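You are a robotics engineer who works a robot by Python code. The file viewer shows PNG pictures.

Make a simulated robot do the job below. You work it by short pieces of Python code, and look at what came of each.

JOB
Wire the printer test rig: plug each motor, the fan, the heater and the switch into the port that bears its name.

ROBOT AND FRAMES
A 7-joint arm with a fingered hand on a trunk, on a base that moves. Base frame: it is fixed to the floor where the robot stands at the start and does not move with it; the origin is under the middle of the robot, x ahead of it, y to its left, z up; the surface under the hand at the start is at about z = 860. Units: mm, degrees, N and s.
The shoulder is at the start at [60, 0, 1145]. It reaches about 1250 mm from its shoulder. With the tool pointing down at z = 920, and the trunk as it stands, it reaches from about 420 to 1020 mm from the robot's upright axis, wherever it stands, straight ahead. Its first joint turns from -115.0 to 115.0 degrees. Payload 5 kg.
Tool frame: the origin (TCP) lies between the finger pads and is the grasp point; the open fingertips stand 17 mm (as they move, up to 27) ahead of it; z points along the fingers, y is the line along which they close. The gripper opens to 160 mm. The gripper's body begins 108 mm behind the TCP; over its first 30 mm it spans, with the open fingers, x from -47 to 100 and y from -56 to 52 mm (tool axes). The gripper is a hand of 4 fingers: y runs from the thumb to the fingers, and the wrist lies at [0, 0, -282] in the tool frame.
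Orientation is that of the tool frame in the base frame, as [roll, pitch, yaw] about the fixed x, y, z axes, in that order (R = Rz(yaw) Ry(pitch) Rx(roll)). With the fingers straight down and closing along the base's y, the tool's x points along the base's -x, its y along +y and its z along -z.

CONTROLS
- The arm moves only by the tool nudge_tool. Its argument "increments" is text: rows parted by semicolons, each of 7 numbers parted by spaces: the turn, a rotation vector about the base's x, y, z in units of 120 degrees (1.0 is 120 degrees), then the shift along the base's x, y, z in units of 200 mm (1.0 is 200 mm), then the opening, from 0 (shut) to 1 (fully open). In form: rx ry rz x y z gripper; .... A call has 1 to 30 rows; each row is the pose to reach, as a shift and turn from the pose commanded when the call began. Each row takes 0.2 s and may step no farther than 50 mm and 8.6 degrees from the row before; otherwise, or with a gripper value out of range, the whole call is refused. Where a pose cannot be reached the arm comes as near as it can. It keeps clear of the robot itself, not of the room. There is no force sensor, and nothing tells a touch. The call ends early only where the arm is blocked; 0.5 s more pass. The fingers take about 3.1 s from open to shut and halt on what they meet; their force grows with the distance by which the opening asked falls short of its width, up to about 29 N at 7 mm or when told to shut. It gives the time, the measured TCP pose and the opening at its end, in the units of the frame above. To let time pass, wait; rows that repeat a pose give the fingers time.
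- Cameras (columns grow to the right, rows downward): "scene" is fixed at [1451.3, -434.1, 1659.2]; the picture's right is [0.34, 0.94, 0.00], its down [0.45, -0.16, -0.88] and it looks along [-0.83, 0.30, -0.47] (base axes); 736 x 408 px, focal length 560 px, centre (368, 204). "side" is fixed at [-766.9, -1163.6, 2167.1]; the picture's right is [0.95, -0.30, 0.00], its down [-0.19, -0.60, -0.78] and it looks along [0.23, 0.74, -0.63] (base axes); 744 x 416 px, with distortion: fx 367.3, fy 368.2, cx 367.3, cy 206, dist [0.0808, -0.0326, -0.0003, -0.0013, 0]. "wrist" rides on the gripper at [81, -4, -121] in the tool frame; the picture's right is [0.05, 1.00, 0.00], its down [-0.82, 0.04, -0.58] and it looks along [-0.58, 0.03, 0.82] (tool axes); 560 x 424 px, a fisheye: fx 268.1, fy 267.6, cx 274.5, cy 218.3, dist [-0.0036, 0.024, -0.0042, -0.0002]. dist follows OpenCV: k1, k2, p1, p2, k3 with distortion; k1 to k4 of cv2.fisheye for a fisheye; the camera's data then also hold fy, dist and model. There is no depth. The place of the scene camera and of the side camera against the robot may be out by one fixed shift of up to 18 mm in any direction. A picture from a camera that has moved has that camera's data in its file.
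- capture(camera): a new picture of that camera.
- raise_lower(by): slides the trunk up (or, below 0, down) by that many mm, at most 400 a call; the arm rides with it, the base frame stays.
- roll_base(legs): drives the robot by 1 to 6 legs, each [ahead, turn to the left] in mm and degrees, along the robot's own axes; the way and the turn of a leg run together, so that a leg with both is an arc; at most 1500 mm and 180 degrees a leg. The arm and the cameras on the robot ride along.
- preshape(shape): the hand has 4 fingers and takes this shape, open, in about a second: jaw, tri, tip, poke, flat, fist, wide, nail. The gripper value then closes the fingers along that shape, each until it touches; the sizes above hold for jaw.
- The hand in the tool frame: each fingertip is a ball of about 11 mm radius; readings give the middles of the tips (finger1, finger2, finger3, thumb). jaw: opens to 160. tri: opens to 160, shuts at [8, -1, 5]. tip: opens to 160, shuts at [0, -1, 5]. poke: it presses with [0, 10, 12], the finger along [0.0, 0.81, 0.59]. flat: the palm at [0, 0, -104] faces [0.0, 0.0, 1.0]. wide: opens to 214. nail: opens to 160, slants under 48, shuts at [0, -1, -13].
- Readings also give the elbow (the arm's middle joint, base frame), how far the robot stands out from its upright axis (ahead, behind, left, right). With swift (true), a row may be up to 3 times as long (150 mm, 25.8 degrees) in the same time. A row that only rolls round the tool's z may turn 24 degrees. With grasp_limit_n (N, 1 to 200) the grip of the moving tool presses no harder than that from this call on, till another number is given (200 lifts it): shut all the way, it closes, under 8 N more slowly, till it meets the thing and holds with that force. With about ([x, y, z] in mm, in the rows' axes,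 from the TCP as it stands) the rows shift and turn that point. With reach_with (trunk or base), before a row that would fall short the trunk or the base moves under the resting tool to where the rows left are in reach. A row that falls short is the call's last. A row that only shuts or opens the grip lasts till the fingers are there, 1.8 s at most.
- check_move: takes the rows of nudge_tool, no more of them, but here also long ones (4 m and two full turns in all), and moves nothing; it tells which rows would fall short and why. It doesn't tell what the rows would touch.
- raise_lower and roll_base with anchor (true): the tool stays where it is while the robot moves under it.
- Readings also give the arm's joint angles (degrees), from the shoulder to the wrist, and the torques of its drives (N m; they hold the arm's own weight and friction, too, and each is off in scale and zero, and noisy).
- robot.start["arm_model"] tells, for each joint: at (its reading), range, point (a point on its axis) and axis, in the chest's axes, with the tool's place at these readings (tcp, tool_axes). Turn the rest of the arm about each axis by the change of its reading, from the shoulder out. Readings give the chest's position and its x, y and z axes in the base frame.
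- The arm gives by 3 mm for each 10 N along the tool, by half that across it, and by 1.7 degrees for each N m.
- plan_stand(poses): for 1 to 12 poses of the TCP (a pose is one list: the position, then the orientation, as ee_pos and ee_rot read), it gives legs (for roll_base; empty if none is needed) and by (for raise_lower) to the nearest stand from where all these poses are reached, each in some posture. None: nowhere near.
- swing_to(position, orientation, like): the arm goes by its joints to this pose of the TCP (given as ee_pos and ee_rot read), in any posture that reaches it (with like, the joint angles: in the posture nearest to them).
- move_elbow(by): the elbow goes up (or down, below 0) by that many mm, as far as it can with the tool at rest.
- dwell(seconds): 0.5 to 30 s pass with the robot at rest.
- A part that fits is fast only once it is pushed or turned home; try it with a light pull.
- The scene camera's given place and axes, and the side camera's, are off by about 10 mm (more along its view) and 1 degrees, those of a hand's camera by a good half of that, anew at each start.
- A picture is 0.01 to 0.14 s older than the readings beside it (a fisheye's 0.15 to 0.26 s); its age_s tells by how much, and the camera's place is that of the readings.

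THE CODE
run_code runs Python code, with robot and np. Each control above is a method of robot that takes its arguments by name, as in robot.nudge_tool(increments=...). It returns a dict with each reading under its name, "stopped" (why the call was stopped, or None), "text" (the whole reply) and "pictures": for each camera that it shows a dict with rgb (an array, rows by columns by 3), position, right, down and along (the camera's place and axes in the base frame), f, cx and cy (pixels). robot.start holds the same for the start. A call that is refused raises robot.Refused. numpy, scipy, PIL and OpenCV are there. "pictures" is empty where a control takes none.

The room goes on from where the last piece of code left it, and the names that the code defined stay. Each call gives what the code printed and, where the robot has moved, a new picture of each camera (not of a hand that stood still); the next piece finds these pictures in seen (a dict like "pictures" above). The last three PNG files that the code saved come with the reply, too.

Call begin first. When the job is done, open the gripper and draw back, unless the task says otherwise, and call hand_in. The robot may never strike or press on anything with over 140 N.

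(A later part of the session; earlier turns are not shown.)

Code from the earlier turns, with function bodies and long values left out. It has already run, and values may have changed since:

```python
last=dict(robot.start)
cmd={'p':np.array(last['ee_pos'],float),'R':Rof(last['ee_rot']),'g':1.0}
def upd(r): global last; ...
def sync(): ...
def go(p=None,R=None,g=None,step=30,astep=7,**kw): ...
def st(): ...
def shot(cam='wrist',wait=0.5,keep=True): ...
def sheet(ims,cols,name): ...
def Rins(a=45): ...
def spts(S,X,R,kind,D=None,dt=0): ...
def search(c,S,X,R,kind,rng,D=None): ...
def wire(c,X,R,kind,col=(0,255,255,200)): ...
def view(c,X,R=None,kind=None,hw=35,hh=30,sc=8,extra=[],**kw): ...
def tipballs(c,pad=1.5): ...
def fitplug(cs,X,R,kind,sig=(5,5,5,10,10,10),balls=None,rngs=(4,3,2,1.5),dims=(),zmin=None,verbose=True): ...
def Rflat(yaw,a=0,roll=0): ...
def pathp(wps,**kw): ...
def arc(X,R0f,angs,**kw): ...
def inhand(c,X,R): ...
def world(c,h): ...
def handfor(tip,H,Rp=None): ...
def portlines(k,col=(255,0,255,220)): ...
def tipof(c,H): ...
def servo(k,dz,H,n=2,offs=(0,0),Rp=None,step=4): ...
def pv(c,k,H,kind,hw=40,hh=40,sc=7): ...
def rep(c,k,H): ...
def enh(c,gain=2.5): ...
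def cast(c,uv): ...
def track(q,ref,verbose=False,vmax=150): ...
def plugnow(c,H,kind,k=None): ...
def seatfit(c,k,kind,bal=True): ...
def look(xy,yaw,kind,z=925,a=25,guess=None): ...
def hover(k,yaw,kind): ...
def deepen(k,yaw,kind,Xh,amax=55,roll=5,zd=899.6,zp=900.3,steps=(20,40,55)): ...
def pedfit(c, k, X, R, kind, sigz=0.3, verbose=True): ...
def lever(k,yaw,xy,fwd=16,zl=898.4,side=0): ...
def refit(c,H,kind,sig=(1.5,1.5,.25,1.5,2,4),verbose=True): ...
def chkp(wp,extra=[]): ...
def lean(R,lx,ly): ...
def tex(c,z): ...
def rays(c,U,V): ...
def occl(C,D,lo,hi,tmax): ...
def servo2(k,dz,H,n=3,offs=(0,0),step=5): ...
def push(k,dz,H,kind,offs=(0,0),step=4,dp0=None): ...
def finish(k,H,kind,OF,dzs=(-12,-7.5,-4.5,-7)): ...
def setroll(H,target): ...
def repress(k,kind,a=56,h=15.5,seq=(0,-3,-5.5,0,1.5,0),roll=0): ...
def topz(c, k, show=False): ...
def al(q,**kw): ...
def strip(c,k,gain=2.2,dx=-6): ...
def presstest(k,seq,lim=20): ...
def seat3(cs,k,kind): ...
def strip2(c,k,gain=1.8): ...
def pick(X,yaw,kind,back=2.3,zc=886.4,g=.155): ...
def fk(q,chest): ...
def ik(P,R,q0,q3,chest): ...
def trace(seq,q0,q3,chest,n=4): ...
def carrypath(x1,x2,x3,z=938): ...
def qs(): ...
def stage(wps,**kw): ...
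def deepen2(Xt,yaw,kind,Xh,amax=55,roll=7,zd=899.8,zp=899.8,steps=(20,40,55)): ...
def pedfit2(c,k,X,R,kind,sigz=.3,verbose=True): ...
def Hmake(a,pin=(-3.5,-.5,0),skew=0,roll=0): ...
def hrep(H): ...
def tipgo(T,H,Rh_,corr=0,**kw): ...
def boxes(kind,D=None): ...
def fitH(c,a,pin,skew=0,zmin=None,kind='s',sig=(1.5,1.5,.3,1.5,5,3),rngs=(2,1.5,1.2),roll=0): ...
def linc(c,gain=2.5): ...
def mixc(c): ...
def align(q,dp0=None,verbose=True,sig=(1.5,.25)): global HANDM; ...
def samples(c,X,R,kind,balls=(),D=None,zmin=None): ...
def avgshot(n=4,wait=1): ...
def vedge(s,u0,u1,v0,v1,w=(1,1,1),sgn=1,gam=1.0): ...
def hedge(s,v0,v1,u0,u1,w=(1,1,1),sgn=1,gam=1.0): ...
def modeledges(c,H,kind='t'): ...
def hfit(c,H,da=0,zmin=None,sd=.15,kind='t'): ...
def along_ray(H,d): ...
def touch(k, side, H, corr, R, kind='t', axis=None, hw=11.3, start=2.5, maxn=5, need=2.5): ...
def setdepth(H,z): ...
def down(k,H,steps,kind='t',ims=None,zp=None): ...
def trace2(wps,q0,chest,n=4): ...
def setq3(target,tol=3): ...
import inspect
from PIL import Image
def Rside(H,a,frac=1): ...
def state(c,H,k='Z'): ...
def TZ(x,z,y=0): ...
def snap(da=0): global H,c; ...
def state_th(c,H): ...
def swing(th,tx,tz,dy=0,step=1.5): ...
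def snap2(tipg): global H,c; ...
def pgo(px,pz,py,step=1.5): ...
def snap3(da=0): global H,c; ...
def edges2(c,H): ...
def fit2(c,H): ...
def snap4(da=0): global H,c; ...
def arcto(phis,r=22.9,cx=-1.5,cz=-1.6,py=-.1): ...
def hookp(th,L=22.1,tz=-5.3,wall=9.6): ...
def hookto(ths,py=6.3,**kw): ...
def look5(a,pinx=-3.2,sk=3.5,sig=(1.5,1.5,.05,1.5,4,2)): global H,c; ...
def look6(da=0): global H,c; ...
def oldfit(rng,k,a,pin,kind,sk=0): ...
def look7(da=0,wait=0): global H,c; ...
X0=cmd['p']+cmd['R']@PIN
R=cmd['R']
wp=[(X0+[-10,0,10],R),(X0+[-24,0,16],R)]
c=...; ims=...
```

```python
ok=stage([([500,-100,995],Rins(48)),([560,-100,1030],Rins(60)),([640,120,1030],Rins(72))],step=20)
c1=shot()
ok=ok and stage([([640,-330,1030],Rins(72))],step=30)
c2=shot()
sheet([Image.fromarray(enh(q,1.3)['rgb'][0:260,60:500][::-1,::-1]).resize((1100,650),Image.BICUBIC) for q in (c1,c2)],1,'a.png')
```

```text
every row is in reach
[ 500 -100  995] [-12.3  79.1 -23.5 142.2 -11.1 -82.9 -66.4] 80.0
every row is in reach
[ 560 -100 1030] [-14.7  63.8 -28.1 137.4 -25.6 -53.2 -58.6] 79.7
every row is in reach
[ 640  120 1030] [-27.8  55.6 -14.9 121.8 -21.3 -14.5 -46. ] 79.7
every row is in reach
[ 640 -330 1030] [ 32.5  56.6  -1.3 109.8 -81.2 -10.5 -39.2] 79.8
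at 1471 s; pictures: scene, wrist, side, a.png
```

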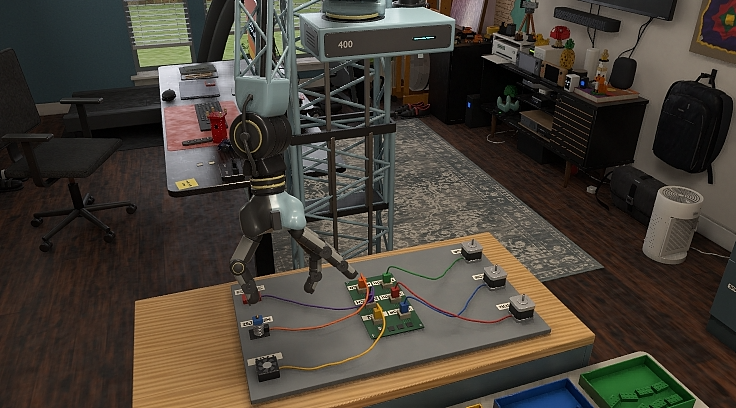

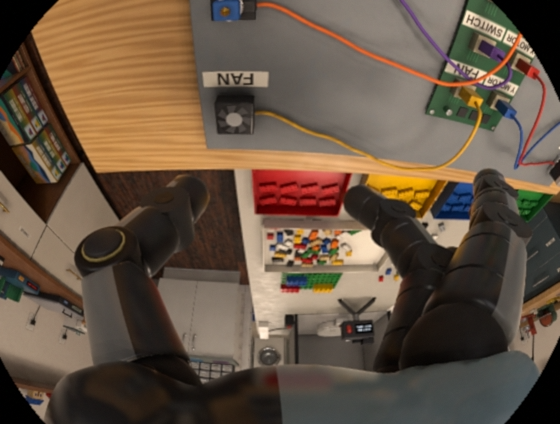

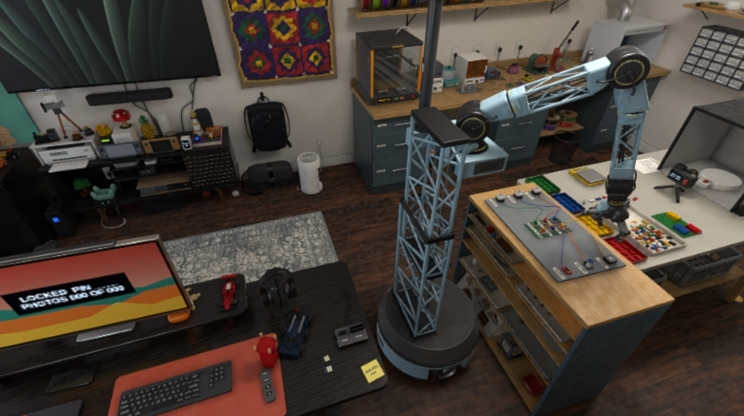

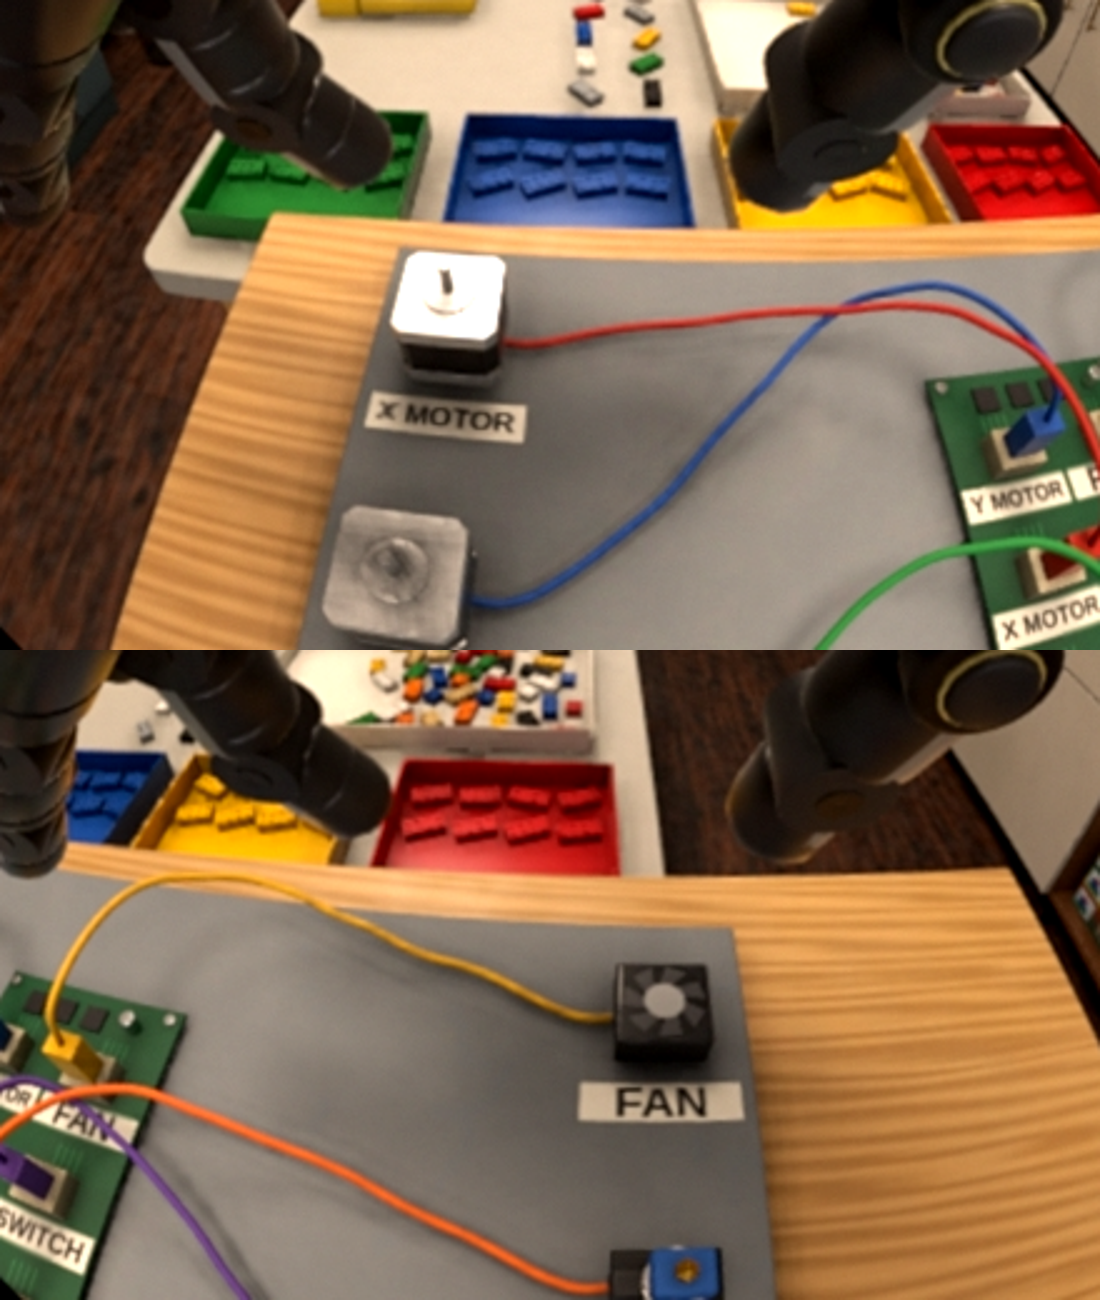

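```python
stage([([560,-110,1040],Rins(58))],step=30)
go(g=1.0,grasp_limit_n=200)
r=upd(robot.raise_lower(by=110)); sync(); print(r['stopped'],r['ee_pos'])
stage([([530,-110,1130],Rins(66))],step=20)
upd(robot.dwell(seconds=5))
q=shot(); print(last['finger_gap'],last['ee_pos'])
Image.fromarray(enh(q,1.3)['rgb'][0:260,40:520][::-1,::-1]).resize((1680,910),Image.BICUBIC).save('a.png')
s=shot('scene',wait=0); Image.fromarray(s['rgb'][225:408,210:570]).resize((1440,732),Image.BICUBIC).save('b.png')
```

```text
every row is in reach
[ 560 -110 1040] [ -1.8  59.2 -17.6 138.4 -20.6 -51.4 -73.6] 79.8
None [556.3, -108.6, 1153.3]
every row is in reach
[ 530 -110 1130] [ -1.4  59.2 -17.1 137.8 -23.1 -43.4 -72.4] 160.1
160.1 [529.0, -107.8, 1136.2]
at 1483 s; pictures: scene, wrist, side, a.png, b.png
```

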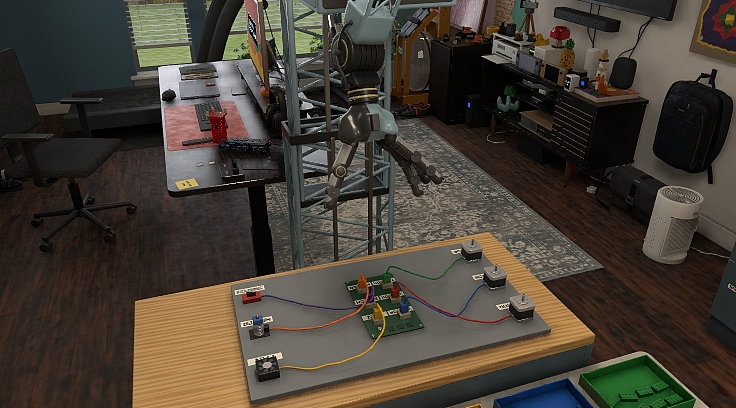

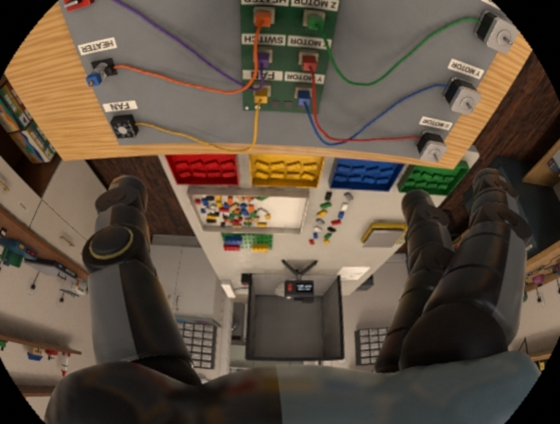

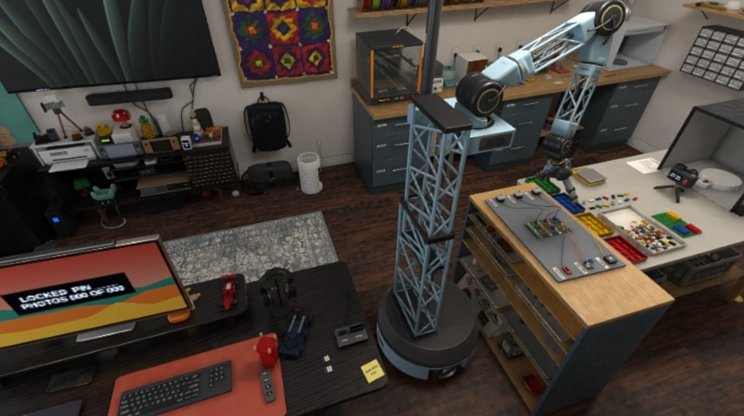

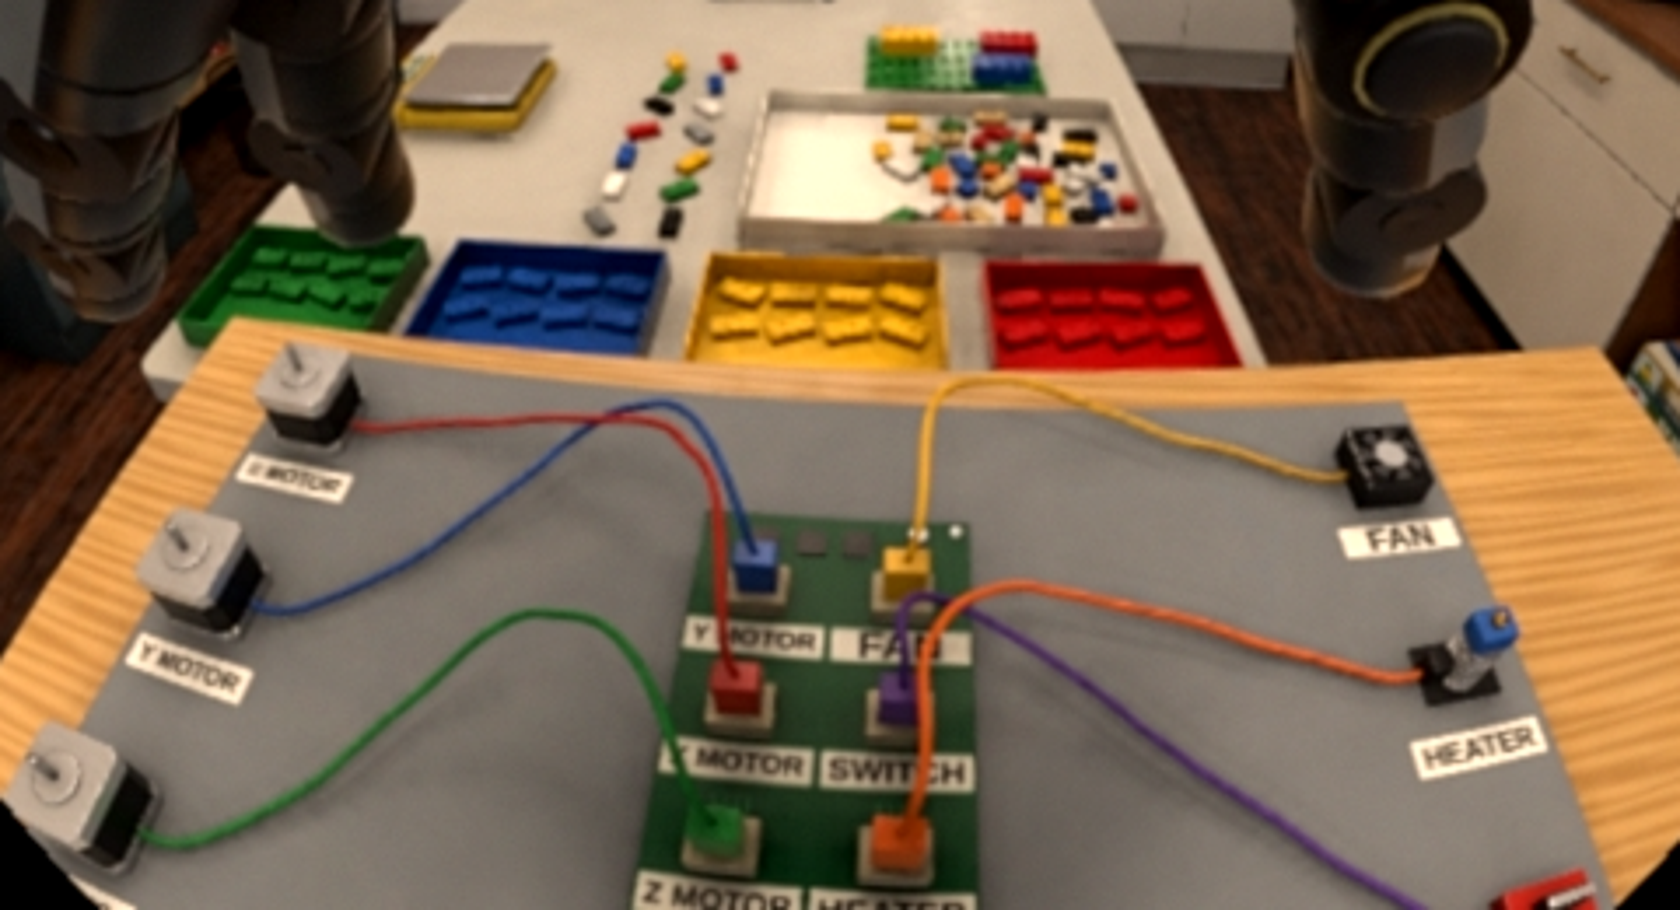

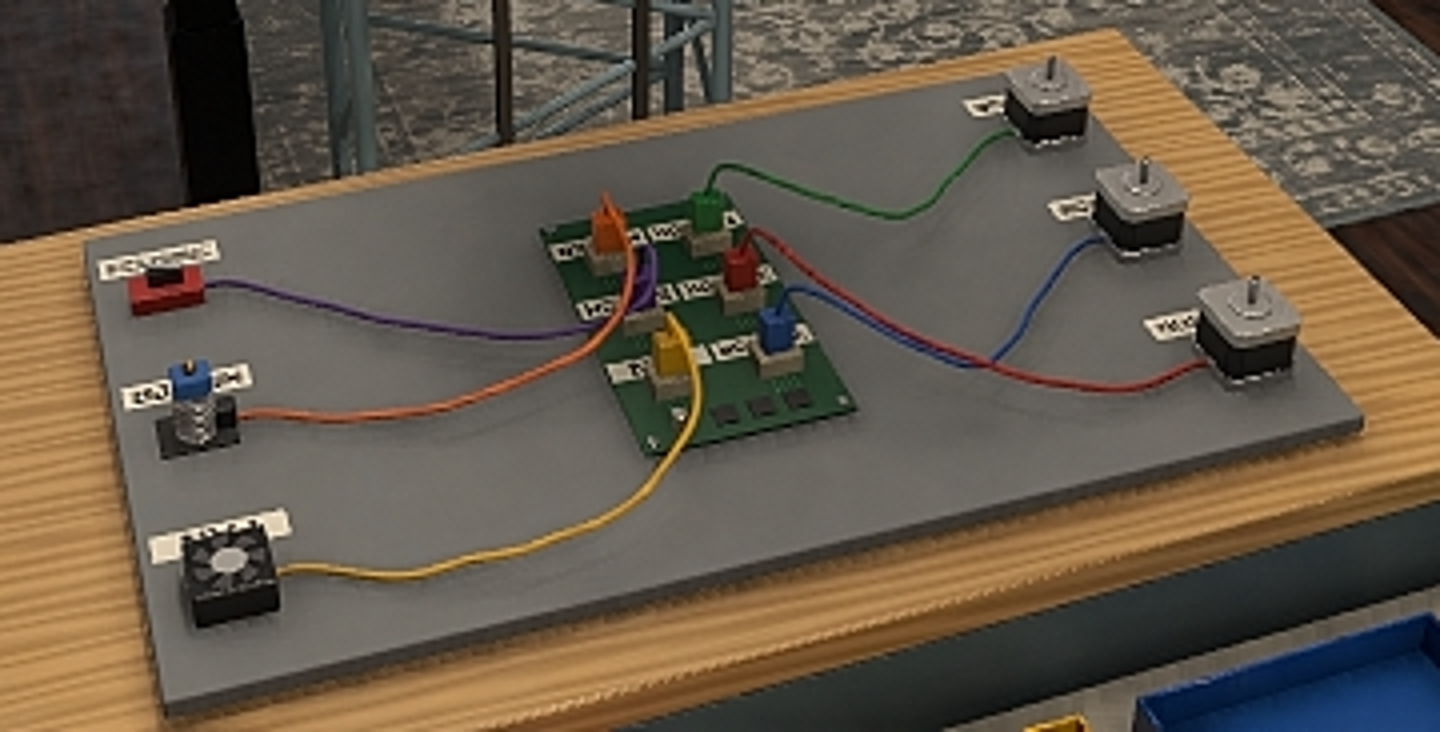

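Request:
hand_in()

```text
Handed in.
```

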